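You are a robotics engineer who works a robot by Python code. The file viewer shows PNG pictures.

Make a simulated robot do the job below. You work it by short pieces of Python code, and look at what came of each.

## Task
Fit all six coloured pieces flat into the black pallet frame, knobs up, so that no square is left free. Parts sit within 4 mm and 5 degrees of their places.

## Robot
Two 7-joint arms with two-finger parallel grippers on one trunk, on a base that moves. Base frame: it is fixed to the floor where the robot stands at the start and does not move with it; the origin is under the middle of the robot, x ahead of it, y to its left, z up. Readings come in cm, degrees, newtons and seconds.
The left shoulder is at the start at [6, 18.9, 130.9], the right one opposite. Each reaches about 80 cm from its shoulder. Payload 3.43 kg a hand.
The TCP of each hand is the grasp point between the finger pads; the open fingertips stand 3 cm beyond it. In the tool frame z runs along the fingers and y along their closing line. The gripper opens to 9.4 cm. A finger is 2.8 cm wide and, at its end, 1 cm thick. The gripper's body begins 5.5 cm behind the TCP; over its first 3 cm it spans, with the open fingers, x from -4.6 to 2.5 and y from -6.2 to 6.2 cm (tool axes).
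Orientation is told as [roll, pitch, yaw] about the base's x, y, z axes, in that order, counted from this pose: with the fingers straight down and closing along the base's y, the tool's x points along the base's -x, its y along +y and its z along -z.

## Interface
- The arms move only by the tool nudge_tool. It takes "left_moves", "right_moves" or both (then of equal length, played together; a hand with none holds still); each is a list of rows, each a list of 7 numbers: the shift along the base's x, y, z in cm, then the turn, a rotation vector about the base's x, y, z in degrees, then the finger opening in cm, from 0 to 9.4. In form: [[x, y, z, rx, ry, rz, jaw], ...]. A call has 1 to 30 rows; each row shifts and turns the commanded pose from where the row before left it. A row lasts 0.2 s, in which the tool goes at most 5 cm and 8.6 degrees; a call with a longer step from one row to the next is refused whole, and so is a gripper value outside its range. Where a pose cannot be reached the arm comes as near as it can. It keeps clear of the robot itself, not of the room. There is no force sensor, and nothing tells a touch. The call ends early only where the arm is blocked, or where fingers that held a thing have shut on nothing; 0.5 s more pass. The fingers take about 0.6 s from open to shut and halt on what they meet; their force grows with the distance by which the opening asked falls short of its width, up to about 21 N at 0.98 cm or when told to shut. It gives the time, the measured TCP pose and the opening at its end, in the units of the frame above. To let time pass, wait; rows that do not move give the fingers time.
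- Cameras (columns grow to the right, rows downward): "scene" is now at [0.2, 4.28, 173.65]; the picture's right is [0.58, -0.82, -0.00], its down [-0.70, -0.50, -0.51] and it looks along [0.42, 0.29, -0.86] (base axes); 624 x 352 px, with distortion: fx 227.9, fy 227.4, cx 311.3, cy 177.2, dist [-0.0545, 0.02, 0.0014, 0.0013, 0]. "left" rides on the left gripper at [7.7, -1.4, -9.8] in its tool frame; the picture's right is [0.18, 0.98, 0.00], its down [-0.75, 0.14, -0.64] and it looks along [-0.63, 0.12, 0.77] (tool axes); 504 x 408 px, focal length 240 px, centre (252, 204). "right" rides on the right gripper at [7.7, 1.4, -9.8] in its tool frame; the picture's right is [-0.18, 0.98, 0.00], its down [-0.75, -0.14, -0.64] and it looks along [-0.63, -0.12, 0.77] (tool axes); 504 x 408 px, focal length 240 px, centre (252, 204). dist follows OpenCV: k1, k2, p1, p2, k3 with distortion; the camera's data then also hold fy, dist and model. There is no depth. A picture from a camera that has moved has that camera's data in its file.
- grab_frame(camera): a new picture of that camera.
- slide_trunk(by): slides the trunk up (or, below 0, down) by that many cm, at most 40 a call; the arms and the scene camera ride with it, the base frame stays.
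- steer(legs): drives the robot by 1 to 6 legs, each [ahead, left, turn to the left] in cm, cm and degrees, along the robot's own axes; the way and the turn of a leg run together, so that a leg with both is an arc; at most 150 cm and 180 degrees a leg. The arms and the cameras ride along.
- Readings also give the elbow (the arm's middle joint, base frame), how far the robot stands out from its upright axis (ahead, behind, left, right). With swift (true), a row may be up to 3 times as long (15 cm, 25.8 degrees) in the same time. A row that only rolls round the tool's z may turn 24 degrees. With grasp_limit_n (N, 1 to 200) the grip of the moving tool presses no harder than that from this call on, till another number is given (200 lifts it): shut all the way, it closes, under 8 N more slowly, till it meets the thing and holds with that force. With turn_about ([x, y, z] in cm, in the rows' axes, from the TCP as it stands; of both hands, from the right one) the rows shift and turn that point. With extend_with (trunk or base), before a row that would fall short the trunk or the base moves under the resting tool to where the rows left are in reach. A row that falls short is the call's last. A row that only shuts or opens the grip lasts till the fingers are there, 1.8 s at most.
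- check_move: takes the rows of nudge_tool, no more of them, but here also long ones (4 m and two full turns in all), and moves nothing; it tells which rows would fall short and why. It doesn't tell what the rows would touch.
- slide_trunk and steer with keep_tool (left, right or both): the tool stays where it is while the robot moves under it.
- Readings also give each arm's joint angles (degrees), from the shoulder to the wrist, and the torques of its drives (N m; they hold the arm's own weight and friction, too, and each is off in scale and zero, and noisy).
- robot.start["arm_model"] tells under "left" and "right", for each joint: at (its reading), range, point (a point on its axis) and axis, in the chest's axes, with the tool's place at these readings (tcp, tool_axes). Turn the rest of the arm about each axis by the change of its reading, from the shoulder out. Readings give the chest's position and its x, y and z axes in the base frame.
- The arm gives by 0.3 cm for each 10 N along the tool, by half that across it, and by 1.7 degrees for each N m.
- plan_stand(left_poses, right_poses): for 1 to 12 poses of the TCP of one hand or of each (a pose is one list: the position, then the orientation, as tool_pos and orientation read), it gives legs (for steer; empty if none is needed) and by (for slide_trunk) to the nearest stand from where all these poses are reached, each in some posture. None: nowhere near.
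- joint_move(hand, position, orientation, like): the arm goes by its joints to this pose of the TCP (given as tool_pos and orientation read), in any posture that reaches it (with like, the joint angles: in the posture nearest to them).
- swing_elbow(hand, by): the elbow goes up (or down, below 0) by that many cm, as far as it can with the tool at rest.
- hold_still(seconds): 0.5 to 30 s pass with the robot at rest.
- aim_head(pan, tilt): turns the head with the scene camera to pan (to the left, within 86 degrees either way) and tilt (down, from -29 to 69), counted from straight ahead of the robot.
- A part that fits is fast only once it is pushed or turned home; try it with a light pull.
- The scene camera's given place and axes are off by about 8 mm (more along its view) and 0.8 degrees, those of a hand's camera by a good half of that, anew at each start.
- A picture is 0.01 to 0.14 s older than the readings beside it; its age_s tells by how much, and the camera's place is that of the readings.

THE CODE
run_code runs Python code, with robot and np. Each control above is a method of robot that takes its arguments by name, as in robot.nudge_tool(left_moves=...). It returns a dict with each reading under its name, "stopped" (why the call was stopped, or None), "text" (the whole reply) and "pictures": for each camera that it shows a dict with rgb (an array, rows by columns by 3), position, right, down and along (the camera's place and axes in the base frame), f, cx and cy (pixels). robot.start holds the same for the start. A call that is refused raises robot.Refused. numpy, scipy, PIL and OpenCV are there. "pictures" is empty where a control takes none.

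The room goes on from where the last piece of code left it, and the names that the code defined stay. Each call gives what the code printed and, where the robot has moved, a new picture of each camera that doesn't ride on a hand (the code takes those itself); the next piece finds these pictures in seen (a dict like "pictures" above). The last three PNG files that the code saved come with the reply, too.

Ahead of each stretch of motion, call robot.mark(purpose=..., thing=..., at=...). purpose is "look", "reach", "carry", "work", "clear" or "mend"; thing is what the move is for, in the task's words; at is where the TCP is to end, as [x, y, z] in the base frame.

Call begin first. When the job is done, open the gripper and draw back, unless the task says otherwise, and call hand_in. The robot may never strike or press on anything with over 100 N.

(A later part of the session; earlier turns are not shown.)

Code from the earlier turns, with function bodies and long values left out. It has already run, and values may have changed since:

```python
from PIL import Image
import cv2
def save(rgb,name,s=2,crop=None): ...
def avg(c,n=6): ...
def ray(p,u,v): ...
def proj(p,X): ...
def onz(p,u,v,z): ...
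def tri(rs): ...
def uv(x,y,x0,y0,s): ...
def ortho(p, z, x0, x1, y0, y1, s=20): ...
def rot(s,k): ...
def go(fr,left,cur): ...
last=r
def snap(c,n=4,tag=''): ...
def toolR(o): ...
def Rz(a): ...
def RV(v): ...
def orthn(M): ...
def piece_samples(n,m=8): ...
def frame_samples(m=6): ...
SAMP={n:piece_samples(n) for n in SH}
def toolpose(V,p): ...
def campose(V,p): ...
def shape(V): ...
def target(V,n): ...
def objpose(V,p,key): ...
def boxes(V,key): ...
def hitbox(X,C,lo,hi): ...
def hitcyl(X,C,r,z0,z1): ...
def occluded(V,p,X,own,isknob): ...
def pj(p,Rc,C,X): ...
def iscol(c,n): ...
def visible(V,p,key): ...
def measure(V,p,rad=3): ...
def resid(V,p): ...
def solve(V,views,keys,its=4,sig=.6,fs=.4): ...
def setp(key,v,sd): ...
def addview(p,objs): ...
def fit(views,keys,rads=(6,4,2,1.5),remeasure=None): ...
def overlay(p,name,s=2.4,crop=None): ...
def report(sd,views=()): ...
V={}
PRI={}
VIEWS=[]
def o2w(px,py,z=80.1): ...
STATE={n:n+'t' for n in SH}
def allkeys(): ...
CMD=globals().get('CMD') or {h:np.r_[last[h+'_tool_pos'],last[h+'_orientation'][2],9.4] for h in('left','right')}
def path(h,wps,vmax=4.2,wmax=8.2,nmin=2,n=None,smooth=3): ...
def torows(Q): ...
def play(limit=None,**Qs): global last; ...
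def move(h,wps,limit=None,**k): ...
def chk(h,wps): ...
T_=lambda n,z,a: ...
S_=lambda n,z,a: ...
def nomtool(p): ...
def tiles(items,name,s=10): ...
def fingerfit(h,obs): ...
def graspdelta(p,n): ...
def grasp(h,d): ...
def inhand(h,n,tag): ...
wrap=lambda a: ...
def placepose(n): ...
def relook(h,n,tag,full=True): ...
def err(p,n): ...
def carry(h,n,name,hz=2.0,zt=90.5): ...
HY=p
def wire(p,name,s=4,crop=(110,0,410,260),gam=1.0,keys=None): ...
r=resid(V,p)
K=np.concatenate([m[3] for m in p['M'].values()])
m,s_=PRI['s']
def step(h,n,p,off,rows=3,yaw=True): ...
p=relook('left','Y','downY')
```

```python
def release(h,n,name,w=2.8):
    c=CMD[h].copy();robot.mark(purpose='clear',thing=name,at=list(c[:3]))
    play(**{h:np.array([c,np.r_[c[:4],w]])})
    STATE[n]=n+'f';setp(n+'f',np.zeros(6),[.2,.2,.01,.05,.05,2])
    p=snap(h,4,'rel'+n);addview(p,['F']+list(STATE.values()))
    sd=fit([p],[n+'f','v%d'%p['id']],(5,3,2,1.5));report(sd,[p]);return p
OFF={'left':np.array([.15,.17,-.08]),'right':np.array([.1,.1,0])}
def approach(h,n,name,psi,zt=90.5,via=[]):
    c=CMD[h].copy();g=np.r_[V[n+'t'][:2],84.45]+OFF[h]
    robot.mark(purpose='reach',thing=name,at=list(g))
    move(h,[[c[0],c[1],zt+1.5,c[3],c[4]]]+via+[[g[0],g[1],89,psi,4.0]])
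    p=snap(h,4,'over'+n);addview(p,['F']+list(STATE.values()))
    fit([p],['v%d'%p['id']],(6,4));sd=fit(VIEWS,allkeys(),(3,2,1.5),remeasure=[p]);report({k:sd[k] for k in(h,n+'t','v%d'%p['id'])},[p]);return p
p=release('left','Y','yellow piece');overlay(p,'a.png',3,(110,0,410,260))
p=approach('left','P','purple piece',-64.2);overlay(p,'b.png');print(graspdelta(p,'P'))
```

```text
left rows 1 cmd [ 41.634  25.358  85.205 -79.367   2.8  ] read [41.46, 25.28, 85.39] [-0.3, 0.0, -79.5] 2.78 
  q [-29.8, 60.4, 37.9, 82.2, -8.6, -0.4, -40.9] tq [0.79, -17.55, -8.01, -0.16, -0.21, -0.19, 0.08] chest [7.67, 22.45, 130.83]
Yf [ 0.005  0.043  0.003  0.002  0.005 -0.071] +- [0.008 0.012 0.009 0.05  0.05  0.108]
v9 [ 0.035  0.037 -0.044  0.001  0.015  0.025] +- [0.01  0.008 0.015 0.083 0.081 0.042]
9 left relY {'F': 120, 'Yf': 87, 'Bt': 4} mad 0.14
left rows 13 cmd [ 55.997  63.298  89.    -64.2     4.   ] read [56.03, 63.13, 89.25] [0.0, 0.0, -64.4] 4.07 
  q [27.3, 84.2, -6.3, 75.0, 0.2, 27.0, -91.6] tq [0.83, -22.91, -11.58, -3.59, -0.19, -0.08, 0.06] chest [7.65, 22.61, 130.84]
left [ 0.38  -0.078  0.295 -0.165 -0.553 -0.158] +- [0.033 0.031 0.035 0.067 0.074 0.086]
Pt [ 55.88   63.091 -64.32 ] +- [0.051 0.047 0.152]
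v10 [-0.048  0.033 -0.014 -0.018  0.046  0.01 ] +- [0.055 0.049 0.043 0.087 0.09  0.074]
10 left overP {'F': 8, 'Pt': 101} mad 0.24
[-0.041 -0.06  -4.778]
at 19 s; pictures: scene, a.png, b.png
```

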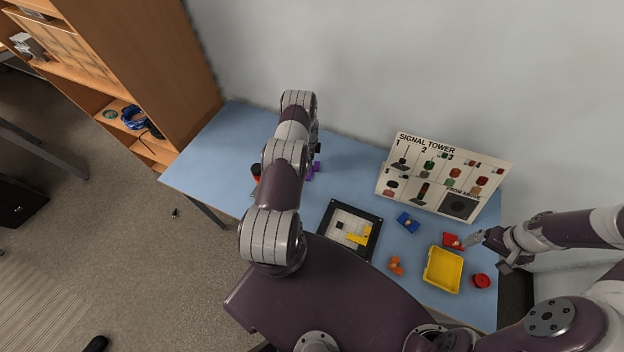

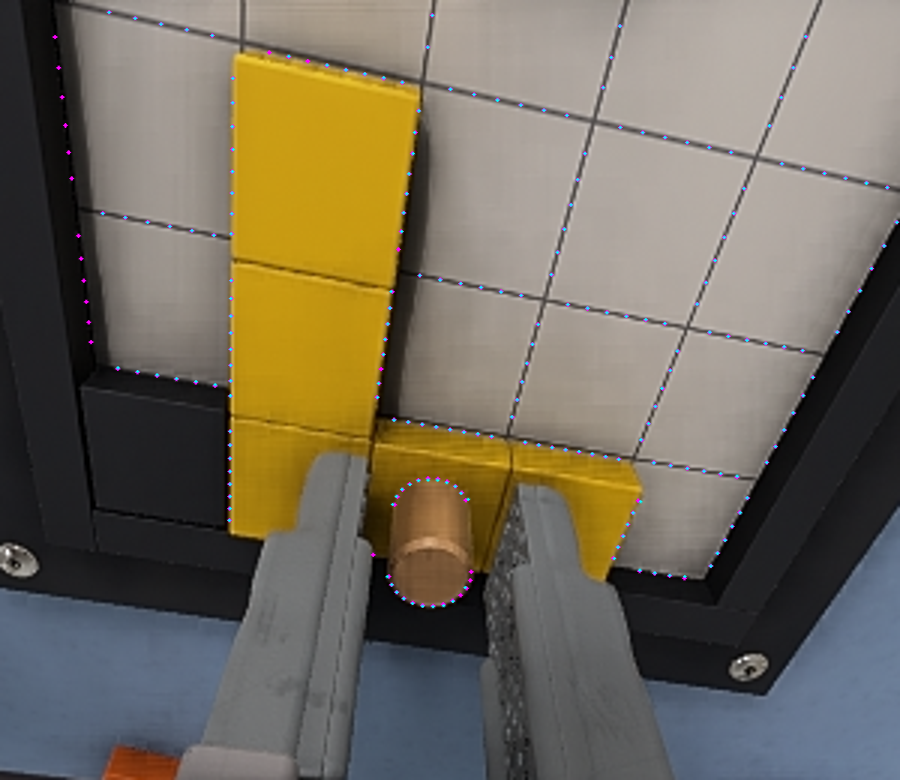

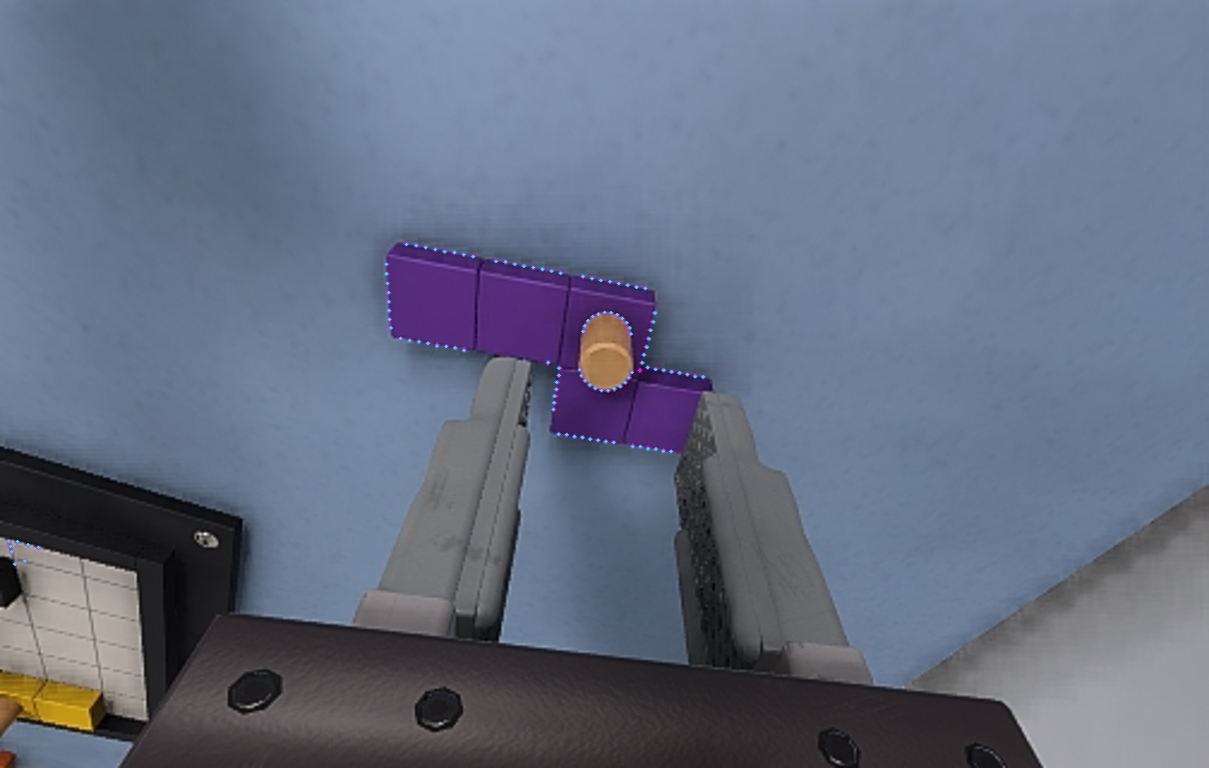

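```python
def pick(h,n,name,p):
    d=graspdelta(p,n);robot.mark(purpose='reach',thing=name,at=list(CMD[h][:3]+d));grasp(h,d)
    q=inhand(h,n,'grip'+n);v=V[STATE[n]]
    assert 1.3<last[h+'_grip_width']<1.7 and abs(v[0])<.6 and abs(v[3:5]).max()<3
    return q
def carry(h,n,name,hz=1.55,zt=90.5,via=[]):
    e=placepose(n);e[:3]+=OFF[h];c=CMD[h].copy();robot.mark(purpose='carry',thing=name,at=list(e[:3]))
    da=e[3]-c[3]
    move(h,[[c[0],c[1],zt,c[3]+.02*da,0]]+via+[[e[0],e[1],zt,e[3]-.01*da,0],[e[0],e[1],e[2]+hz,e[3],0]])
p=pick('left','P','purple piece',p);overlay(p,'a.png',3,(110,0,410,260))
carry('left','P','purple piece')
p=relook('left','P','hoverP');err(p,'P');overlay(p,'b.png',3.4,(70,0,430,280))
```

```text
left rows 6 cmd [ 55.956  63.238  84.222 -64.2     0.   ] read [55.87, 62.95, 84.52] [-0.2, -0.1, -64.4] 1.47 
  q [27.1, 93.1, -6.3, 65.6, 0.1, 27.7, -91.3] tq [0.86, -23.4, -11.12, -3.19, -0.2, -0.13, 0.02] chest [7.66, 22.62, 130.84]
expected [-0.19   0.119 -4.393] [-0.19   0.    -4.393  0.     0.     0.074]
Ph11 [-0.17   0.028 -4.326  0.272  0.043 -0.011] +- [0.033 0.021 0.051 0.604 0.406 0.382]
v11 [ 0.  0.  0. -0. -0. -0.] +- [0.08 0.08 0.08 0.1  0.1  0.1 ]
11 left gripP {'Ph11': 55} mad 0.18
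left rows 13 cmd [34.658 32.809 86.614 10.624  0.   ] read [34.58, 32.6, 86.85] [0.1, 0.3, 10.6] 1.47 
  q [-22.4, 70.3, 17.5, 117.1, -0.5, -24.6, 33.6] tq [0.99, -15.88, -5.08, 1.81, -0.23, -0.08, 0.04] chest [7.62, 22.53, 130.95]
left [ 0.379 -0.073  0.294 -0.175 -0.545 -0.16 ] +- [0.031 0.03  0.033 0.064 0.07  0.081]
s [ 2.801  0.053  1.114  2.177  0.774  0.019  0.977 -0.002  0.993  3.4
  0.     0.786] +- [0.004 0.004 0.016 0.021 0.007 0.006 0.017 0.009 0.02  0.5   0.15  0.032]
F [ 40.111  32.284  80.824 -79.371] +- [0.034 0.033 0.042 0.093]
Yf [ 0.002  0.048  0.005 -0.002  0.005 -0.063] +- [0.009 0.011 0.009 0.049 0.049 0.1  ]
v12 [-0.018  0.043 -0.018  0.013 -0.002 -0.055] +- [0.04  0.042 0.032 0.076 0.089 0.065]
Ph12 [-0.154  0.022 -4.338  0.278  0.065  0.029] +- [0.037 0.035 0.041 0.507 0.484 0.355]
12 left hoverP {'F': 51, 'Gt': 13, 'Ph12': 47, 'Yf': 55} mad 0.19
camtool [34.512 32.507 86.838 -0.01   0.382 10.602]
piece - place: base [-0.001 -0.038  1.666] frame [ 0.037 -0.008  1.666] turn [ 0.257  0.456 -0.054]
at 25 s; pictures: scene, a.png, b.png
```

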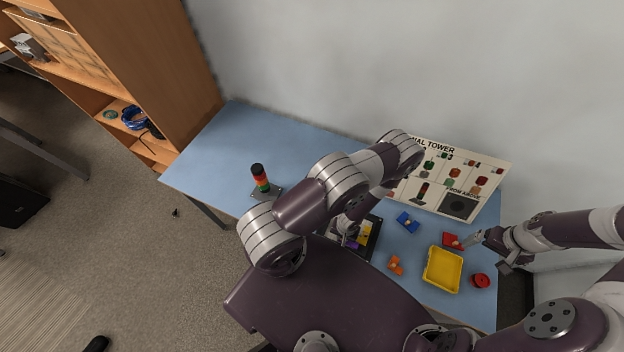

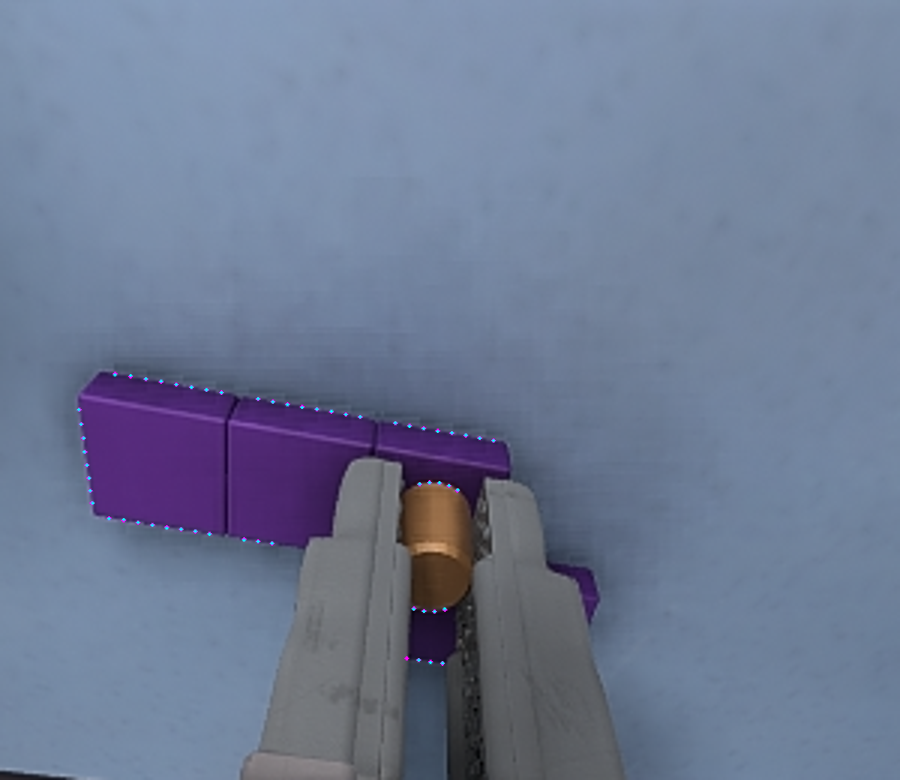

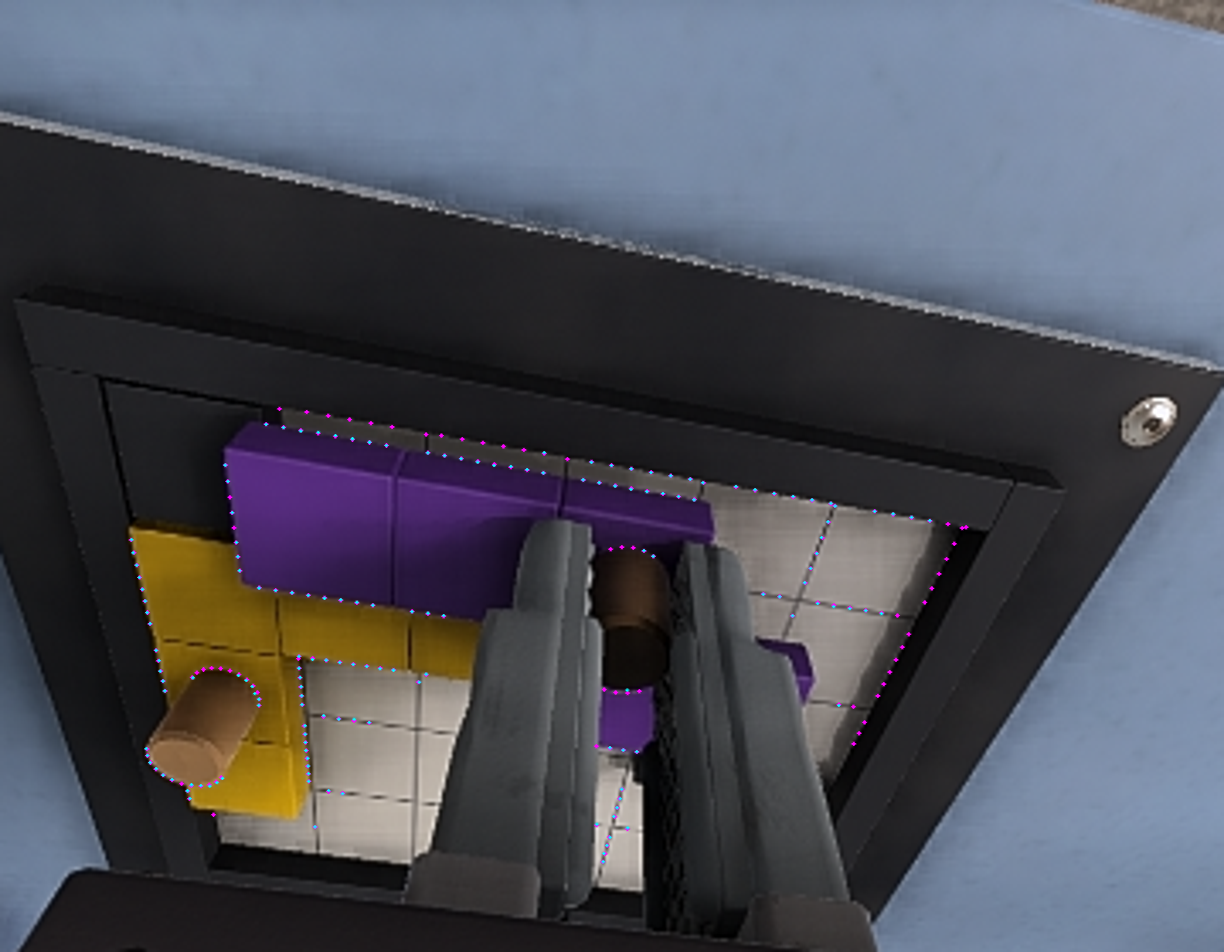

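```python
step('left','P',p,[-.08,.0,.55])
p=relook('left','P','lowP');err(p,'P');overlay(p,'b.png',3.4,(70,0,430,280))
```

```text
piece - place: base [-0.001 -0.038  1.666] frame [ 0.037 -0.008  1.666] turn [ 0.257  0.456 -0.054]
step [-0.014  0.117 -1.116] 0.05443238059319867
left rows 3 cmd [34.644 32.926 85.499 10.679  0.   ] read [34.64, 32.84, 85.76] [0.0, 0.5, 10.6] 1.47 
  q [-21.7, 72.4, 17.7, 114.9, -0.5, -24.8, 32.9] tq [1.3, -15.66, -4.97, 1.86, -0.26, -0.21, 0.03] chest [7.63, 22.54, 130.95]
left [ 0.378 -0.067  0.297 -0.177 -0.546 -0.164] +- [0.03  0.029 0.033 0.062 0.068 0.079]
s [ 2.799  0.054  1.121  2.171  0.774  0.019  0.976 -0.003  0.991  3.4
  0.     0.792] +- [0.004 0.004 0.015 0.02  0.006 0.006 0.016 0.009 0.019 0.5   0.15  0.03 ]
F [ 40.121  32.285  80.848 -79.365] +- [0.032 0.031 0.04  0.091]
Yf [ 0.001  0.05   0.006 -0.003  0.007 -0.052] +- [0.008 0.011 0.009 0.049 0.049 0.094]
v13 [-0.053  0.018 -0.147  0.001  0.004 -0.061] +- [0.037 0.037 0.031 0.074 0.088 0.066]
Ph13 [-0.165  0.027 -4.338  0.233 -0.025  0.124] +- [0.042 0.037 0.044 0.578 0.523 0.548]
13 left lowP {'F': 38, 'Gt': 11, 'Ph13': 22, 'Yf': 44} mad 0.17
camtool [34.739 32.856 85.831 -0.063  0.279 10.636]
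piece - place: base [0.079 0.228 0.463] frame [-0.209  0.12   0.463] turn [0.132 0.399 0.045]
at 26 s; pictures: scene, b.png
```

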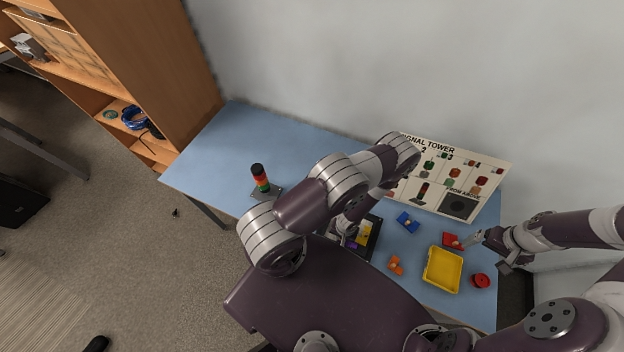

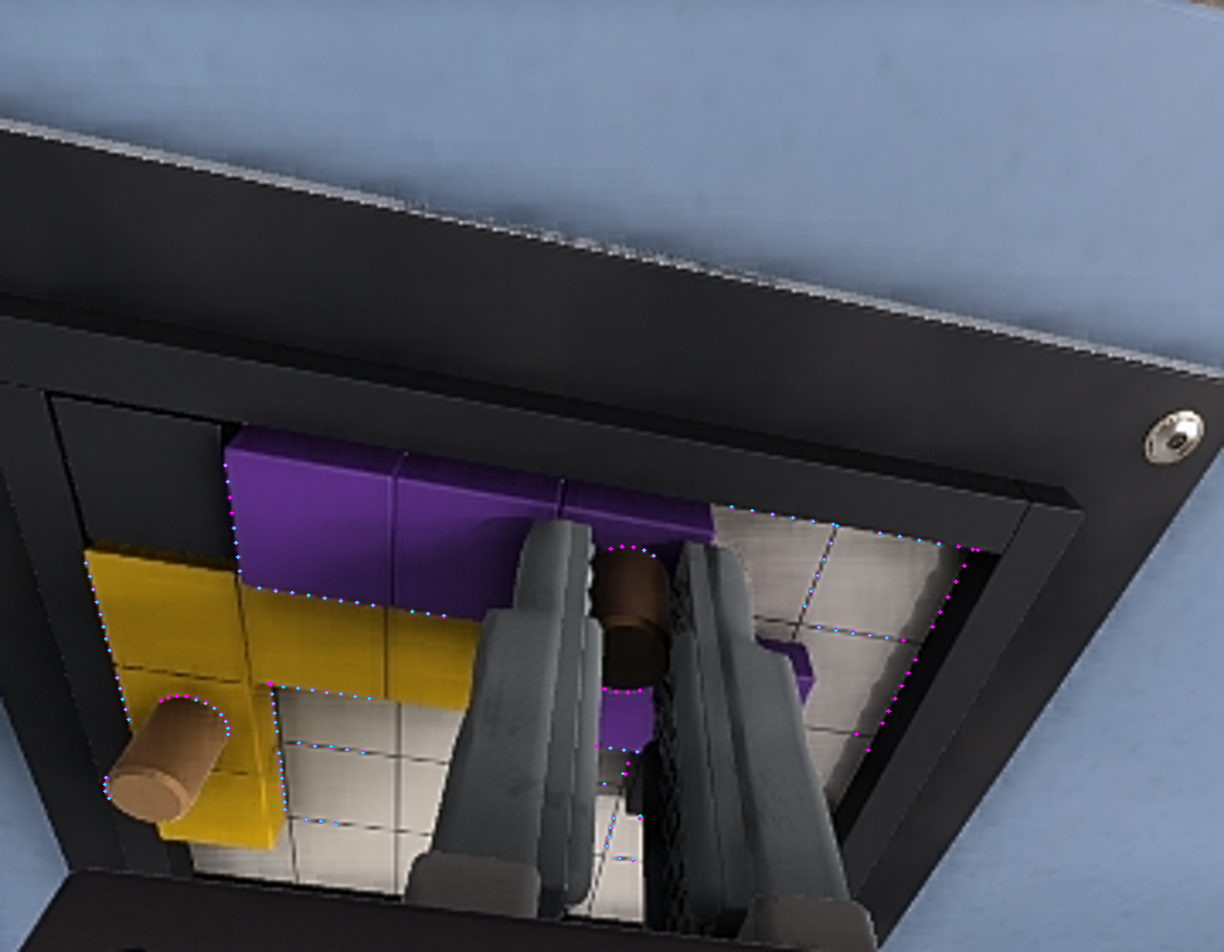

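```python
step('left','P',p,[.02,.01,-.03],rows=2,yaw=False)
p=relook('left','P','downP');err(p,'P');overlay(p,'b.png',3.4,(70,0,430,280))
```

```text
piece - place: base [0.079 0.228 0.463] frame [-0.209  0.12   0.463] turn [0.132 0.399 0.045]
step [-0.066 -0.246 -0.493] -0.04522334552091224
left rows 2 cmd [34.579 32.681 85.005 10.679  0.   ] read [34.63, 32.59, 85.24] [0.1, 0.3, 10.6] 1.47 
  q [-22.5, 73.3, 17.6, 113.9, -0.3, -24.7, 33.5] tq [0.71, -16.95, -5.6, 1.38, -0.23, -0.22, -0.01] chest [7.6, 22.57, 130.95]
left [ 0.377 -0.066  0.298 -0.177 -0.55  -0.161] +- [0.029 0.028 0.032 0.061 0.067 0.077]
s [ 2.798  0.054  1.124  2.168  0.774  0.019  0.975 -0.004  0.991  3.4
  0.     0.795] +- [0.004 0.003 0.014 0.019 0.006 0.006 0.016 0.009 0.02  0.5   0.15  0.029]
F [ 40.121  32.286  80.86  -79.367] +- [0.03  0.03  0.038 0.089]
Yf [-0.     0.052  0.006 -0.004  0.005 -0.025] +- [0.008 0.011 0.009 0.049 0.049 0.091]
v14 [-0.003 -0.007 -0.08  -0.005  0.    -0.043] +- [0.034 0.035 0.03  0.079 0.091 0.068]
Ph14 [-0.156  0.035 -4.339  0.267 -0.02  -0.281] +- [0.046 0.037 0.044 0.666 0.576 0.988]
14 left downP {'F': 32, 'Gt': 6, 'Ph14': 12, 'Yf': 39} mad 0.18
camtool [34.568 32.603 85.269 -0.026  0.223 10.631]
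piece - place: base [ 0.053 -0.034 -0.024] frame [ 0.043  0.046 -0.024] turn [ 0.249  0.294 -0.342]
at 26 s; pictures: scene, b.png
```

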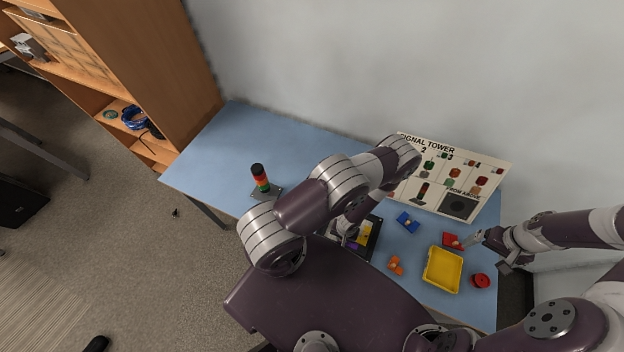

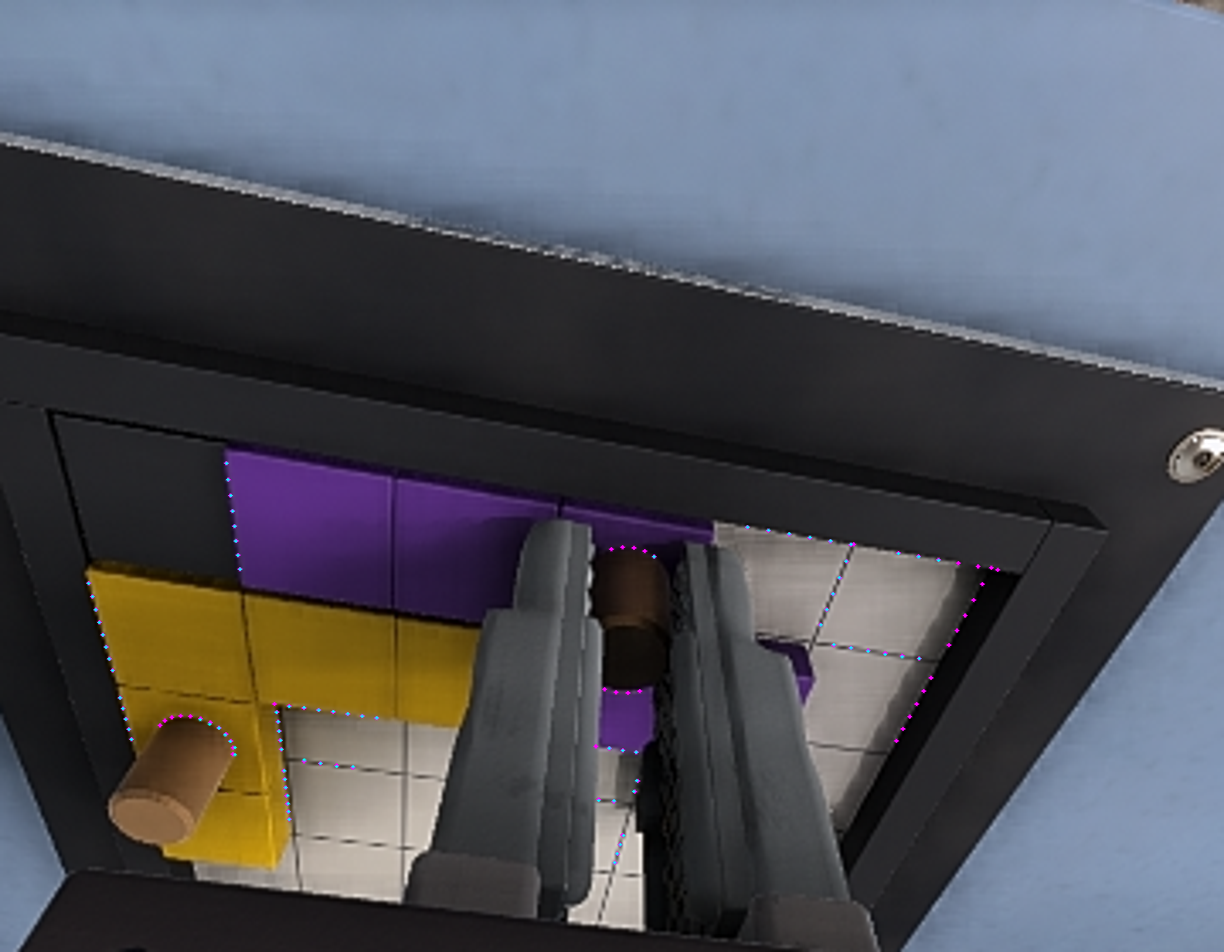

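```python
s0=open('lib.py').read()
a=s0.index('def occluded');b=s0.index('FING=')
exec(s0[a:b].replace('np.array(hi)+[e,e,-.02]','np.array(hi)+[e,e,-.02 if key==own else -.09]'))
p=release('left','P','purple piece');overlay(p,'a.png',3,(70,0,430,280))
OFF['left']=np.array([.05,.15,-.18])
p=approach('left','G','green piece',69.6);overlay(p,'b.png');print(graspdelta(p,'G'))
```

```text
left rows 1 cmd [34.579 32.681 85.005 10.679  2.8  ] read [34.58, 32.36, 85.2] [0.2, 0.3, 10.6] 2.75 
  q [-22.8, 73.4, 17.6, 113.7, -0.3, -24.5, 33.8] tq [1.04, -16.17, -4.7, 2.34, -0.24, -0.17, 0.08] chest [7.64, 22.52, 130.94]
Pf [ 0.039  0.016 -0.002  0.004  0.005  0.162] +- [0.016 0.02  0.01  0.05  0.049 0.244]
v15 [ 0.007  0.044 -0.018 -0.002  0.03  -0.028] +- [0.016 0.014 0.015 0.074 0.088 0.066]
15 left relP {'F': 32, 'Gt': 5, 'Pf': 40, 'Yf': 28} mad 0.20
left rows 11 cmd [29.539 56.484 89.    69.6    4.   ] read [29.52, 56.46, 89.17] [-0.1, 0.2, 69.3] 3.98 
  q [43.5, 64.2, 21.4, 119.9, -0.7, -25.4, 26.7] tq [0.9, -15.48, -4.73, 2.32, -0.12, -0.2, 0.04] chest [7.7, 22.62, 130.97]
left [ 0.383 -0.065  0.292 -0.167 -0.548 -0.145] +- [0.027 0.027 0.031 0.059 0.065 0.072]
Gt [  29.483   56.359 -110.484] +- [0.039 0.04  0.185]
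v16 [-0.001 -0.083  0.004  0.     0.017  0.002] +- [0.043 0.046 0.046 0.097 0.097 0.096]
16 left overG {'Gt': 68} mad 0.43
[-0.029  0.025 -4.637]
at 30 s; pictures: scene, a.png, b.png
```

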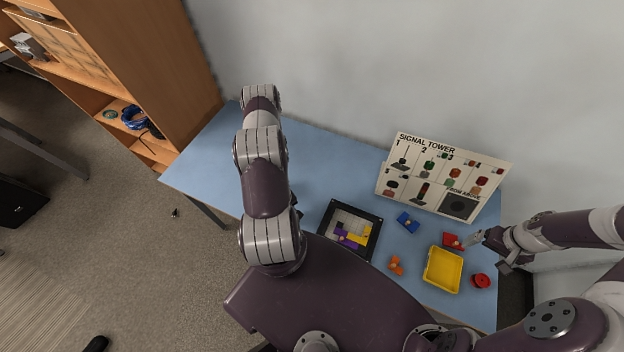

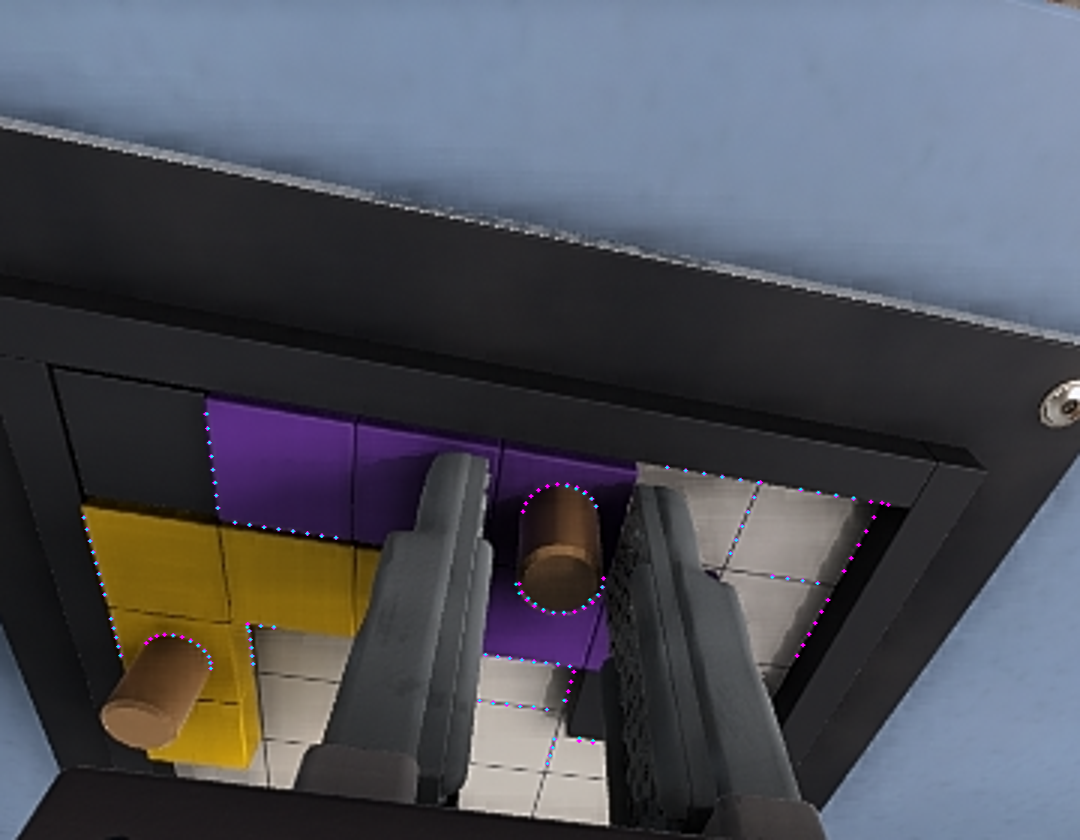

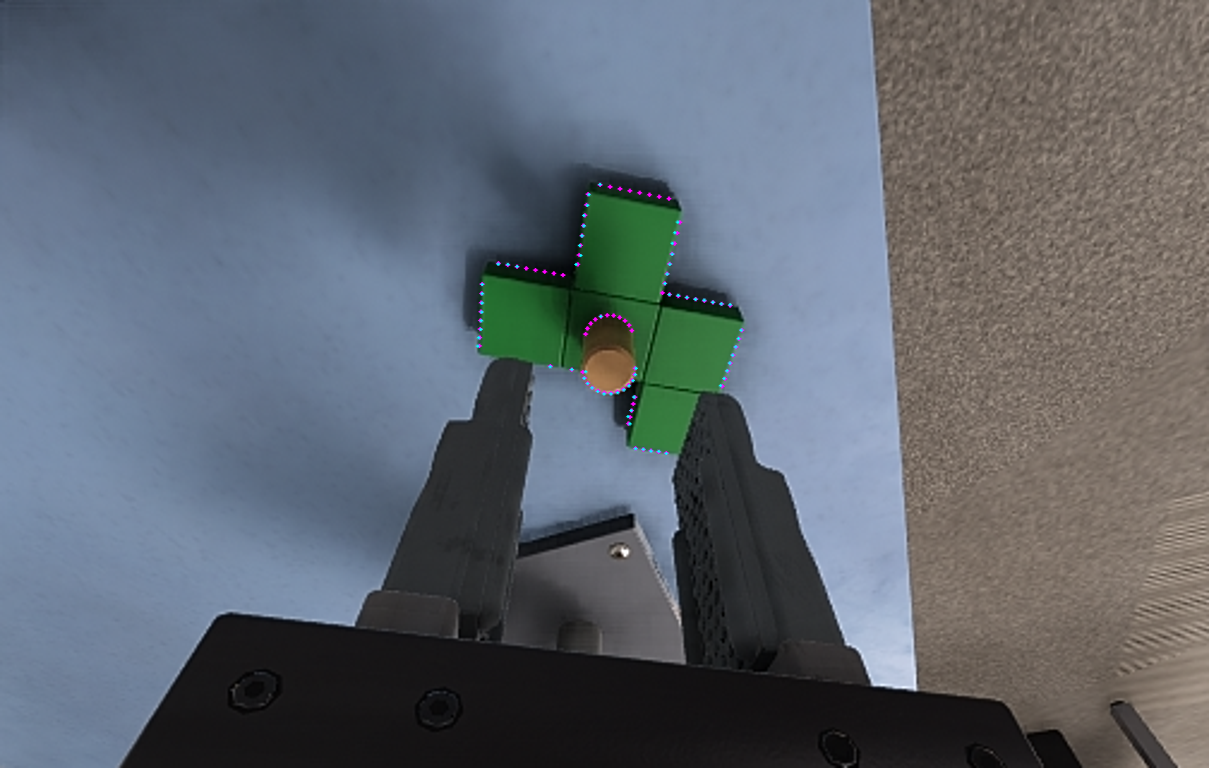

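```python
GAP=0.4
p=pick('left','G','green piece',p);overlay(p,'a.png',3,(110,0,410,260))
OFF['left']=np.array([.12,.2,-.15])
carry('left','G','green piece',hz=1.5)
p=relook('left','G','hoverG');err(p,'G');overlay(p,'b.png',3.4,(70,0,430,280))
```

```text
left rows 6 cmd [29.51  56.509 84.413 69.6    0.   ] read [29.55, 56.31, 84.67] [-0.2, 0.1, 69.2] 1.48 
  q [43.6, 72.5, 22.2, 111.8, -0.7, -26.5, 26.5] tq [0.93, -15.63, -4.3, 2.06, -0.21, -0.2, 0.02] chest [7.7, 22.63, 130.96]
expected [-0.032  0.046 -4.584] [  -0.032    0.      -4.584    0.       0.    -179.771]
Gh17 [  -0.035    0.027   -4.531   -0.034   -0.375 -179.889] +- [0.018 0.01  0.028 0.421 0.628 0.22 ]
v17 [ 0.  0.  0. -0. -0.  0.] +- [0.08 0.08 0.08 0.1  0.1  0.1 ]
17 left gripG {'Gh17': 51} mad 0.22
left rows 21 cmd [ 43.741  28.842  86.738 -79.491   0.   ] read [43.85, 28.75, 86.85] [-0.2, 0.1, -79.4] 1.48 
  q [-22.7, 71.7, 10.8, 101.6, -0.2, -4.0, -56.4] tq [0.89, -18.28, -7.95, -0.39, -0.14, -0.15, 0.0] chest [7.69, 22.59, 131.03]
left [ 0.376 -0.067  0.294 -0.153 -0.541 -0.144] +- [0.026 0.025 0.03  0.056 0.064 0.071]
s [ 2.799  0.054  1.126  2.165  0.775  0.02   0.974 -0.004  0.988  3.4
  0.     0.792] +- [0.004 0.003 0.013 0.016 0.005 0.005 0.015 0.009 0.019 0.5   0.15  0.027]
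F [ 40.12   32.294  80.855 -79.374] +- [0.026 0.026 0.034 0.083]
Yf [ 0.003  0.055  0.008 -0.005  0.002 -0.004] +- [0.008 0.009 0.008 0.049 0.048 0.081]
Pf [ 0.042  0.02  -0.002  0.001 -0.004  0.069] +- [0.011 0.013 0.009 0.049 0.048 0.143]
v18 [-0.024 -0.032 -0.024  0.041 -0.01  -0.014] +- [0.031 0.03  0.027 0.084 0.09  0.06 ]
Gh18 [  -0.037    0.032   -4.523   -0.085   -0.282 -179.773] +- [0.026 0.023 0.029 0.372 0.52  0.206]
18 left hoverG {'F': 71, 'Gh18': 66, 'Pf': 48, 'Yf': 42} mad 0.17
camtool [ 43.65   28.629  86.888  -0.229   0.051 -79.324]
piece - place: base [0.088 0.022 1.467] frame [-0.005  0.091  1.467] turn [-0.216  0.248  0.225]
at 37 s; pictures: scene, a.png, b.png
```

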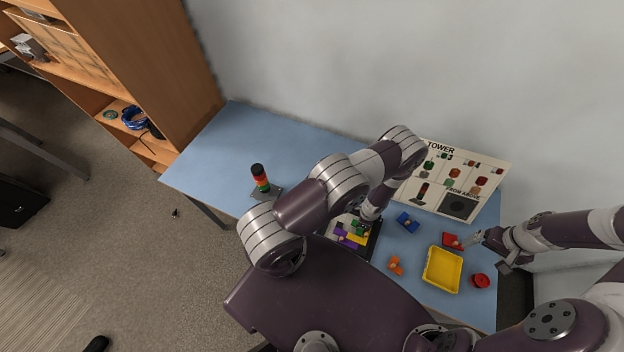

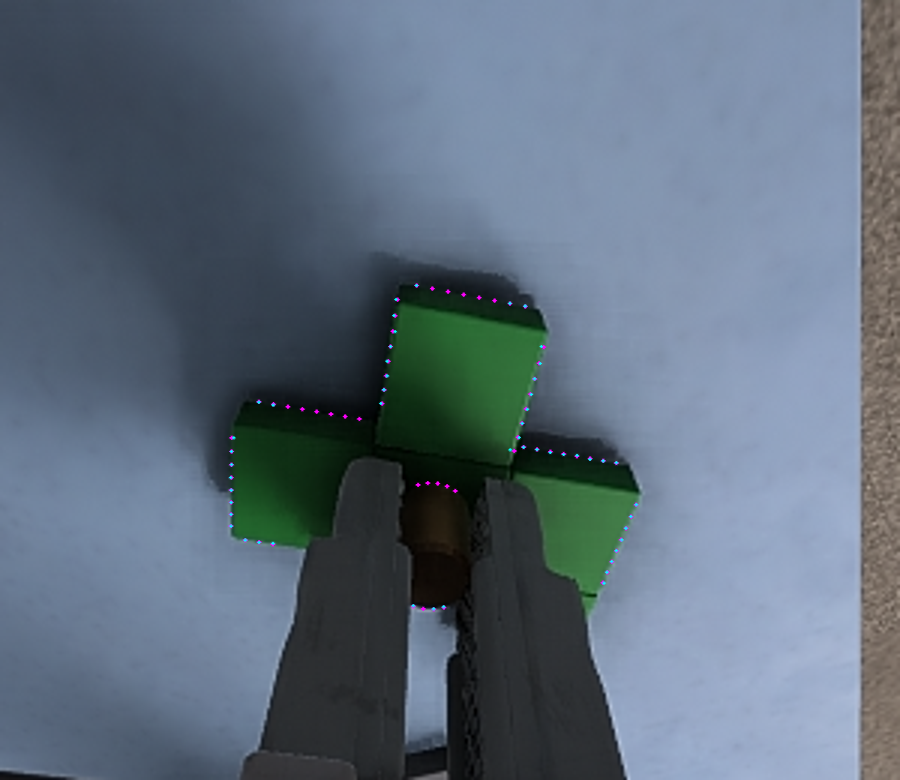

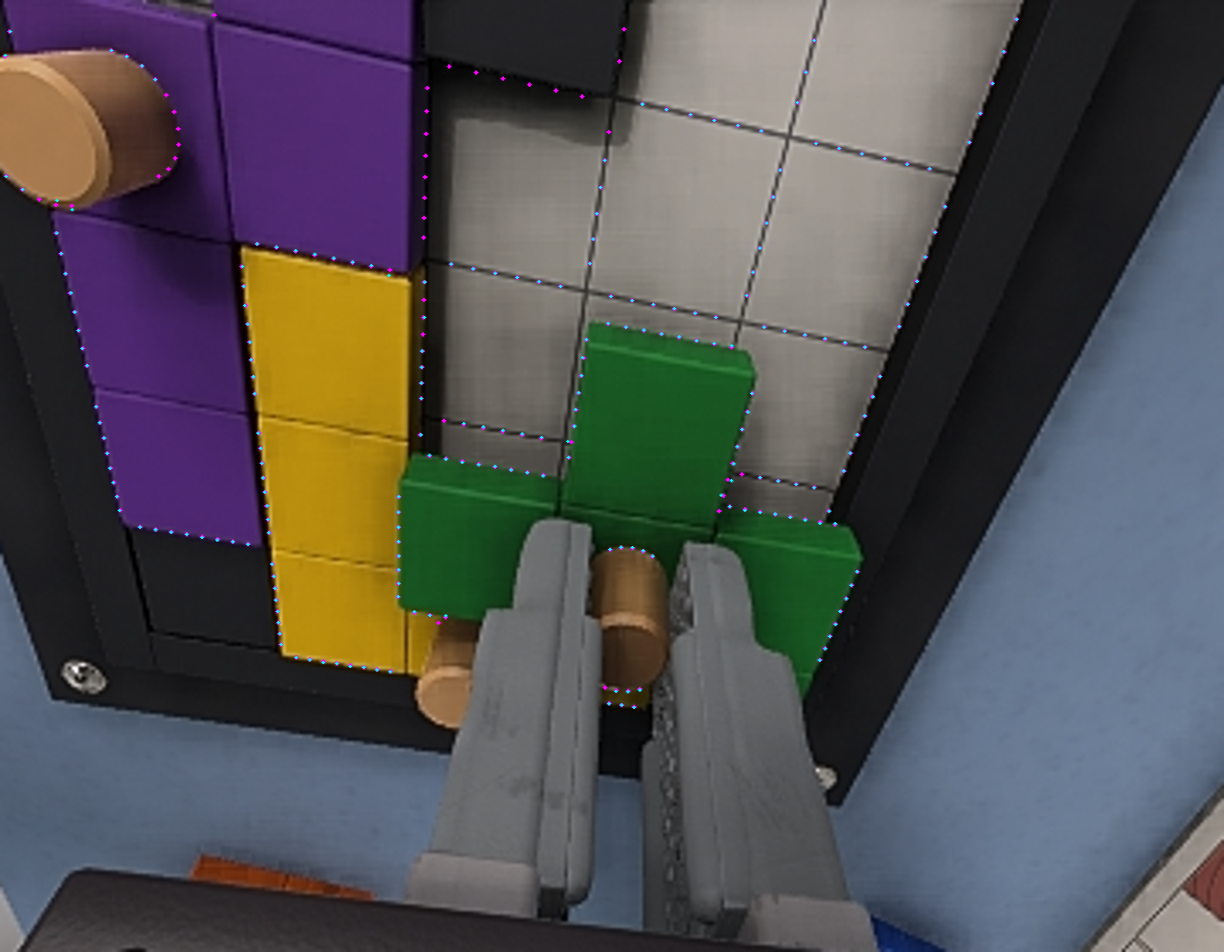

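```python
step('left','G',p,[-.1,.01,.55])
p=relook('left','G','lowG');err(p,'G');overlay(p,'b.png',3.4,(70,0,430,280))
```

```text
piece - place: base [0.088 0.022 1.467] frame [-0.005  0.091  1.467] turn [-0.216  0.248  0.225]
step [-0.097  0.078 -0.917] -0.22457321911451925
left rows 3 cmd [ 43.644  28.92   85.82  -79.716   0.   ] read [43.68, 28.86, 85.82] [-0.2, 0.2, -79.4] 1.48 
  q [-22.5, 73.3, 11.1, 100.3, 0.1, -4.5, -56.8] tq [1.18, -18.86, -7.46, 0.04, -0.18, -0.2, 0.07] chest [7.69, 22.58, 131.03]
left [ 0.37  -0.072  0.296 -0.146 -0.528 -0.141] +- [0.025 0.024 0.028 0.054 0.063 0.07 ]
s [ 2.799  0.055  1.125  2.164  0.776  0.02   0.974 -0.004  0.988  3.4
  0.     0.789] +- [0.004 0.003 0.012 0.015 0.005 0.005 0.015 0.009 0.019 0.5   0.15  0.027]
F [ 40.127  32.294  80.854 -79.373] +- [0.025 0.025 0.032 0.082]
Yf [ 0.002  0.051  0.011 -0.01   0.008  0.014] +- [0.008 0.009 0.008 0.049 0.048 0.078]
Pf [ 0.047  0.025 -0.004 -0.003 -0.005  0.088] +- [0.009 0.011 0.009 0.049 0.047 0.111]
v19 [-0.049 -0.021 -0.049  0.023 -0.006  0.011] +- [0.029 0.028 0.026 0.081 0.088 0.056]
Gh19 [  -0.053    0.024   -4.516   -0.198   -0.328 -179.568] +- [0.027 0.023 0.029 0.4   0.556 0.228]
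19 left lowG {'F': 57, 'Gh19': 66, 'Pf': 56, 'Yf': 35} mad 0.23
camtool [ 43.563  28.82   86.055  -0.308   0.135 -79.332]
piece - place: base [-0.087  0.203  0.519] frame [-0.216 -0.048  0.519] turn [-0.216  0.409  0.451]
at 38 s; pictures: scene, b.png
```

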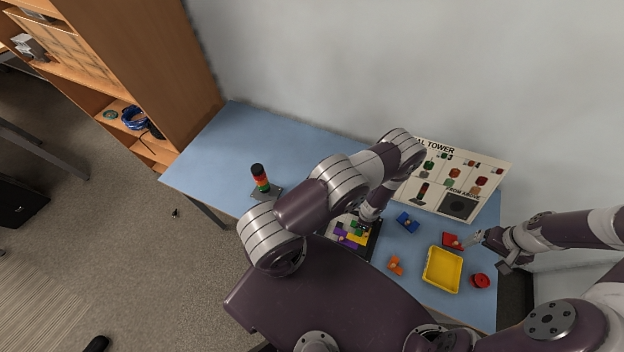

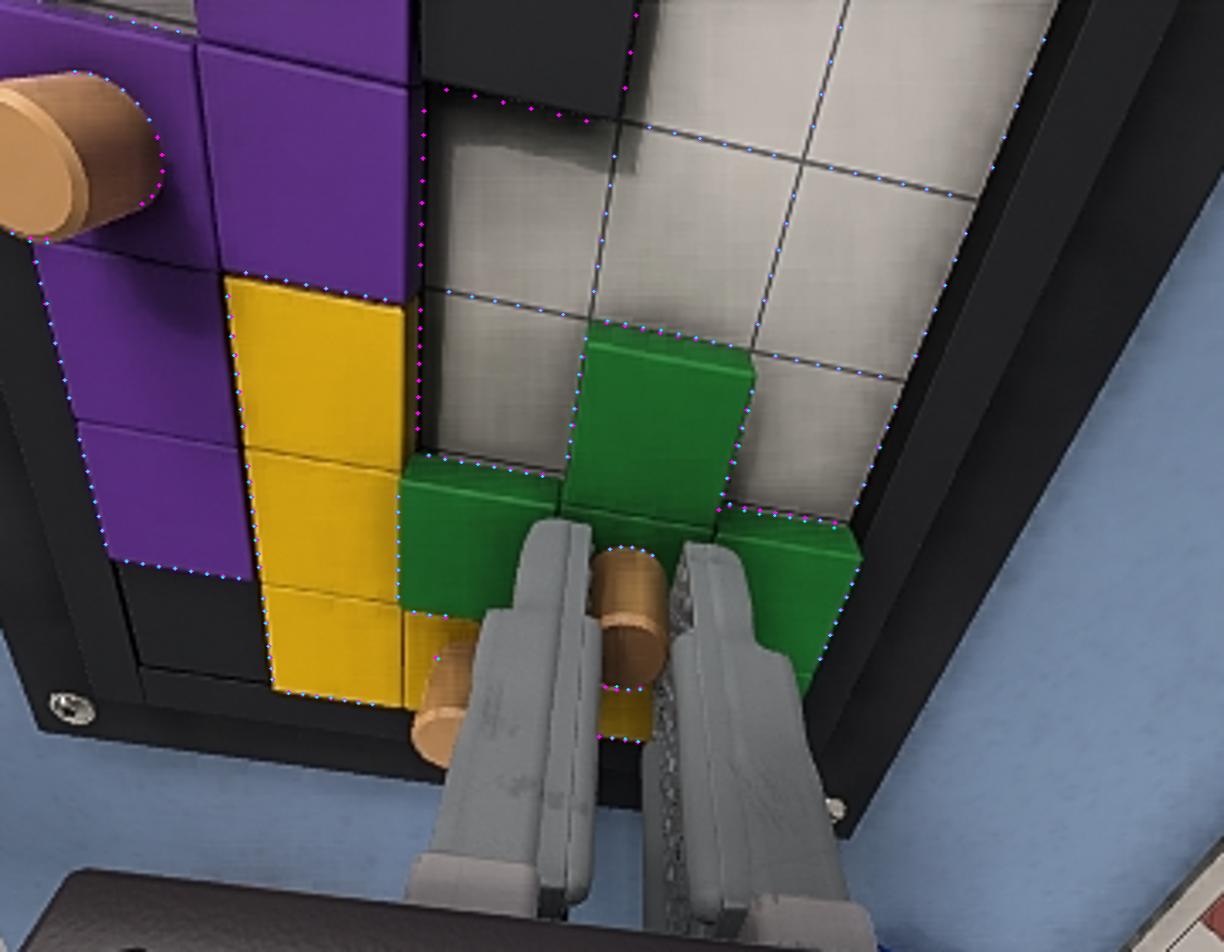

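```python
e,w=err(p,'G');d=Rz(V['F'][3])@np.array([.045,.005,-.03])-e;c=CMD['left']
move('left',[np.r_[c[:3]+d,c[3]-.3,0]],n=2)
p=relook('left','G','downG');err(p,'G');overlay(p,'b.png',3.4,(70,0,430,280))
```

```text
piece - place: base [-0.087  0.203  0.519] frame [-0.216 -0.048  0.519] turn [-0.216  0.409  0.451]
left rows 2 cmd [ 43.744  28.674  85.272 -80.016   0.   ] read [43.66, 28.59, 85.34] [-0.3, 0.3, -79.9] 1.48 
  q [-22.8, 74.2, 11.0, 99.3, 0.2, -4.3, -57.2] tq [0.64, -19.72, -7.29, 0.17, -0.23, -0.2, 0.06] chest [7.7, 22.59, 131.03]
left [ 0.374 -0.07   0.3   -0.142 -0.529 -0.14 ] +- [0.024 0.024 0.028 0.053 0.062 0.07 ]
s [ 2.799  0.055  1.128  2.159  0.777  0.02   0.973 -0.004  0.988  3.4
  0.     0.79 ] +- [0.004 0.003 0.012 0.014 0.005 0.005 0.015 0.009 0.019 0.5   0.15  0.027]
F [ 40.12   32.29   80.847 -79.38 ] +- [0.024 0.024 0.031 0.082]
Yf [-0.001  0.043  0.014 -0.011  0.016  0.004] +- [0.008 0.009 0.008 0.048 0.048 0.076]
Pf [ 0.051  0.026 -0.006 -0.005 -0.002  0.085] +- [0.008 0.01  0.008 0.048 0.046 0.097]
v20 [0.064 0.086 0.006 0.026 0.008 0.056] +- [0.028 0.027 0.025 0.078 0.087 0.055]
Gh20 [  -0.045   -0.012   -4.482   -0.024   -0.432 -180.268] +- [0.028 0.025 0.035 0.447 0.579 0.261]
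20 left downG {'F': 56, 'Gh20': 58, 'Pf': 53, 'Yf': 37} mad 0.26
camtool [ 43.537  28.542  85.495  -0.297   0.134 -79.942]
piece - place: base [-0.029  0.029  0.095] frame [-0.034 -0.023  0.095] turn [-0.244  0.286 -0.751]
at 39 s; pictures: scene, b.png
```

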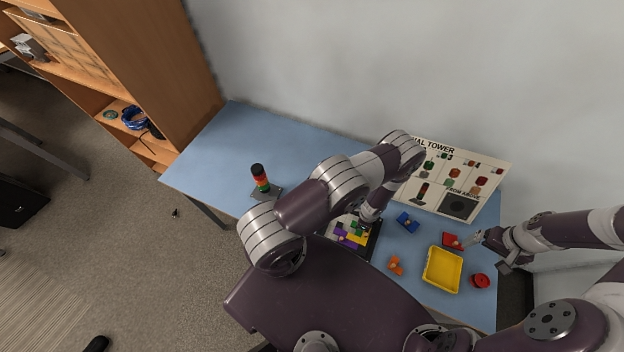

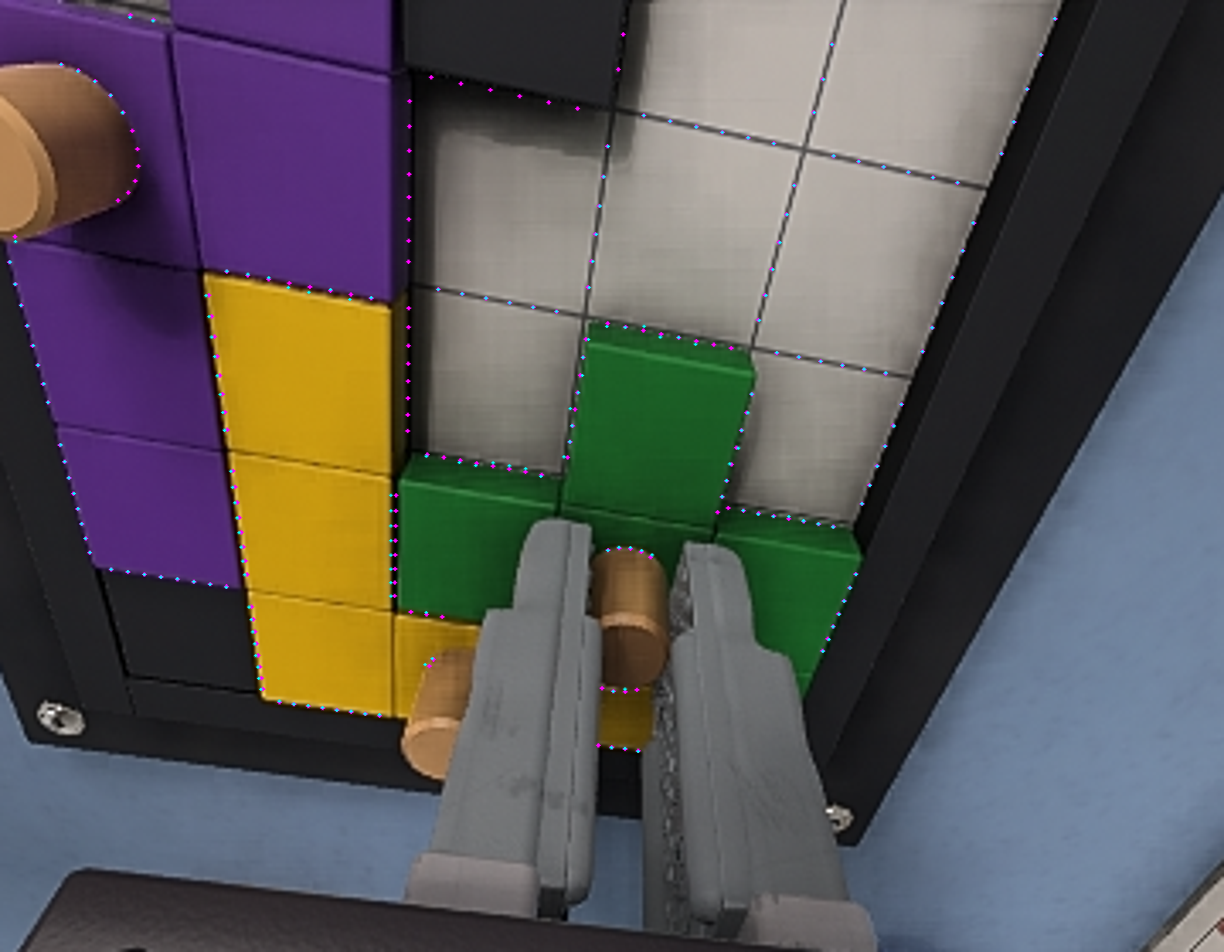

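```python
def fixheld(p,n,ref):
    k=STATE[n];setp(k,V[ref],[.001]*3+[.01]*3);p['M'].pop(k,None)
    solve(V,VIEWS,allkeys());return err(p,n)
fixheld(VIEWS[20],'G','Gh18');print(V['Yf'],V['Pf'])
tiles([(VIEWS[18],(180,85,260,195)),(VIEWS[20],(180,85,260,195))],'a.png',8)
wire(VIEWS[20],'b.png',7,(170,80,340,220),1,[STATE['G']])
```

```text
piece - place: base [0.016 0.033 0.041] frame [-0.029  0.022  0.041] turn [-0.089  0.383 -0.249]
[-0.001  0.042  0.015 -0.011  0.016  0.001] [ 0.051  0.027 -0.006 -0.005 -0.002  0.083]
at 39 s; pictures: a.png, b.png
```

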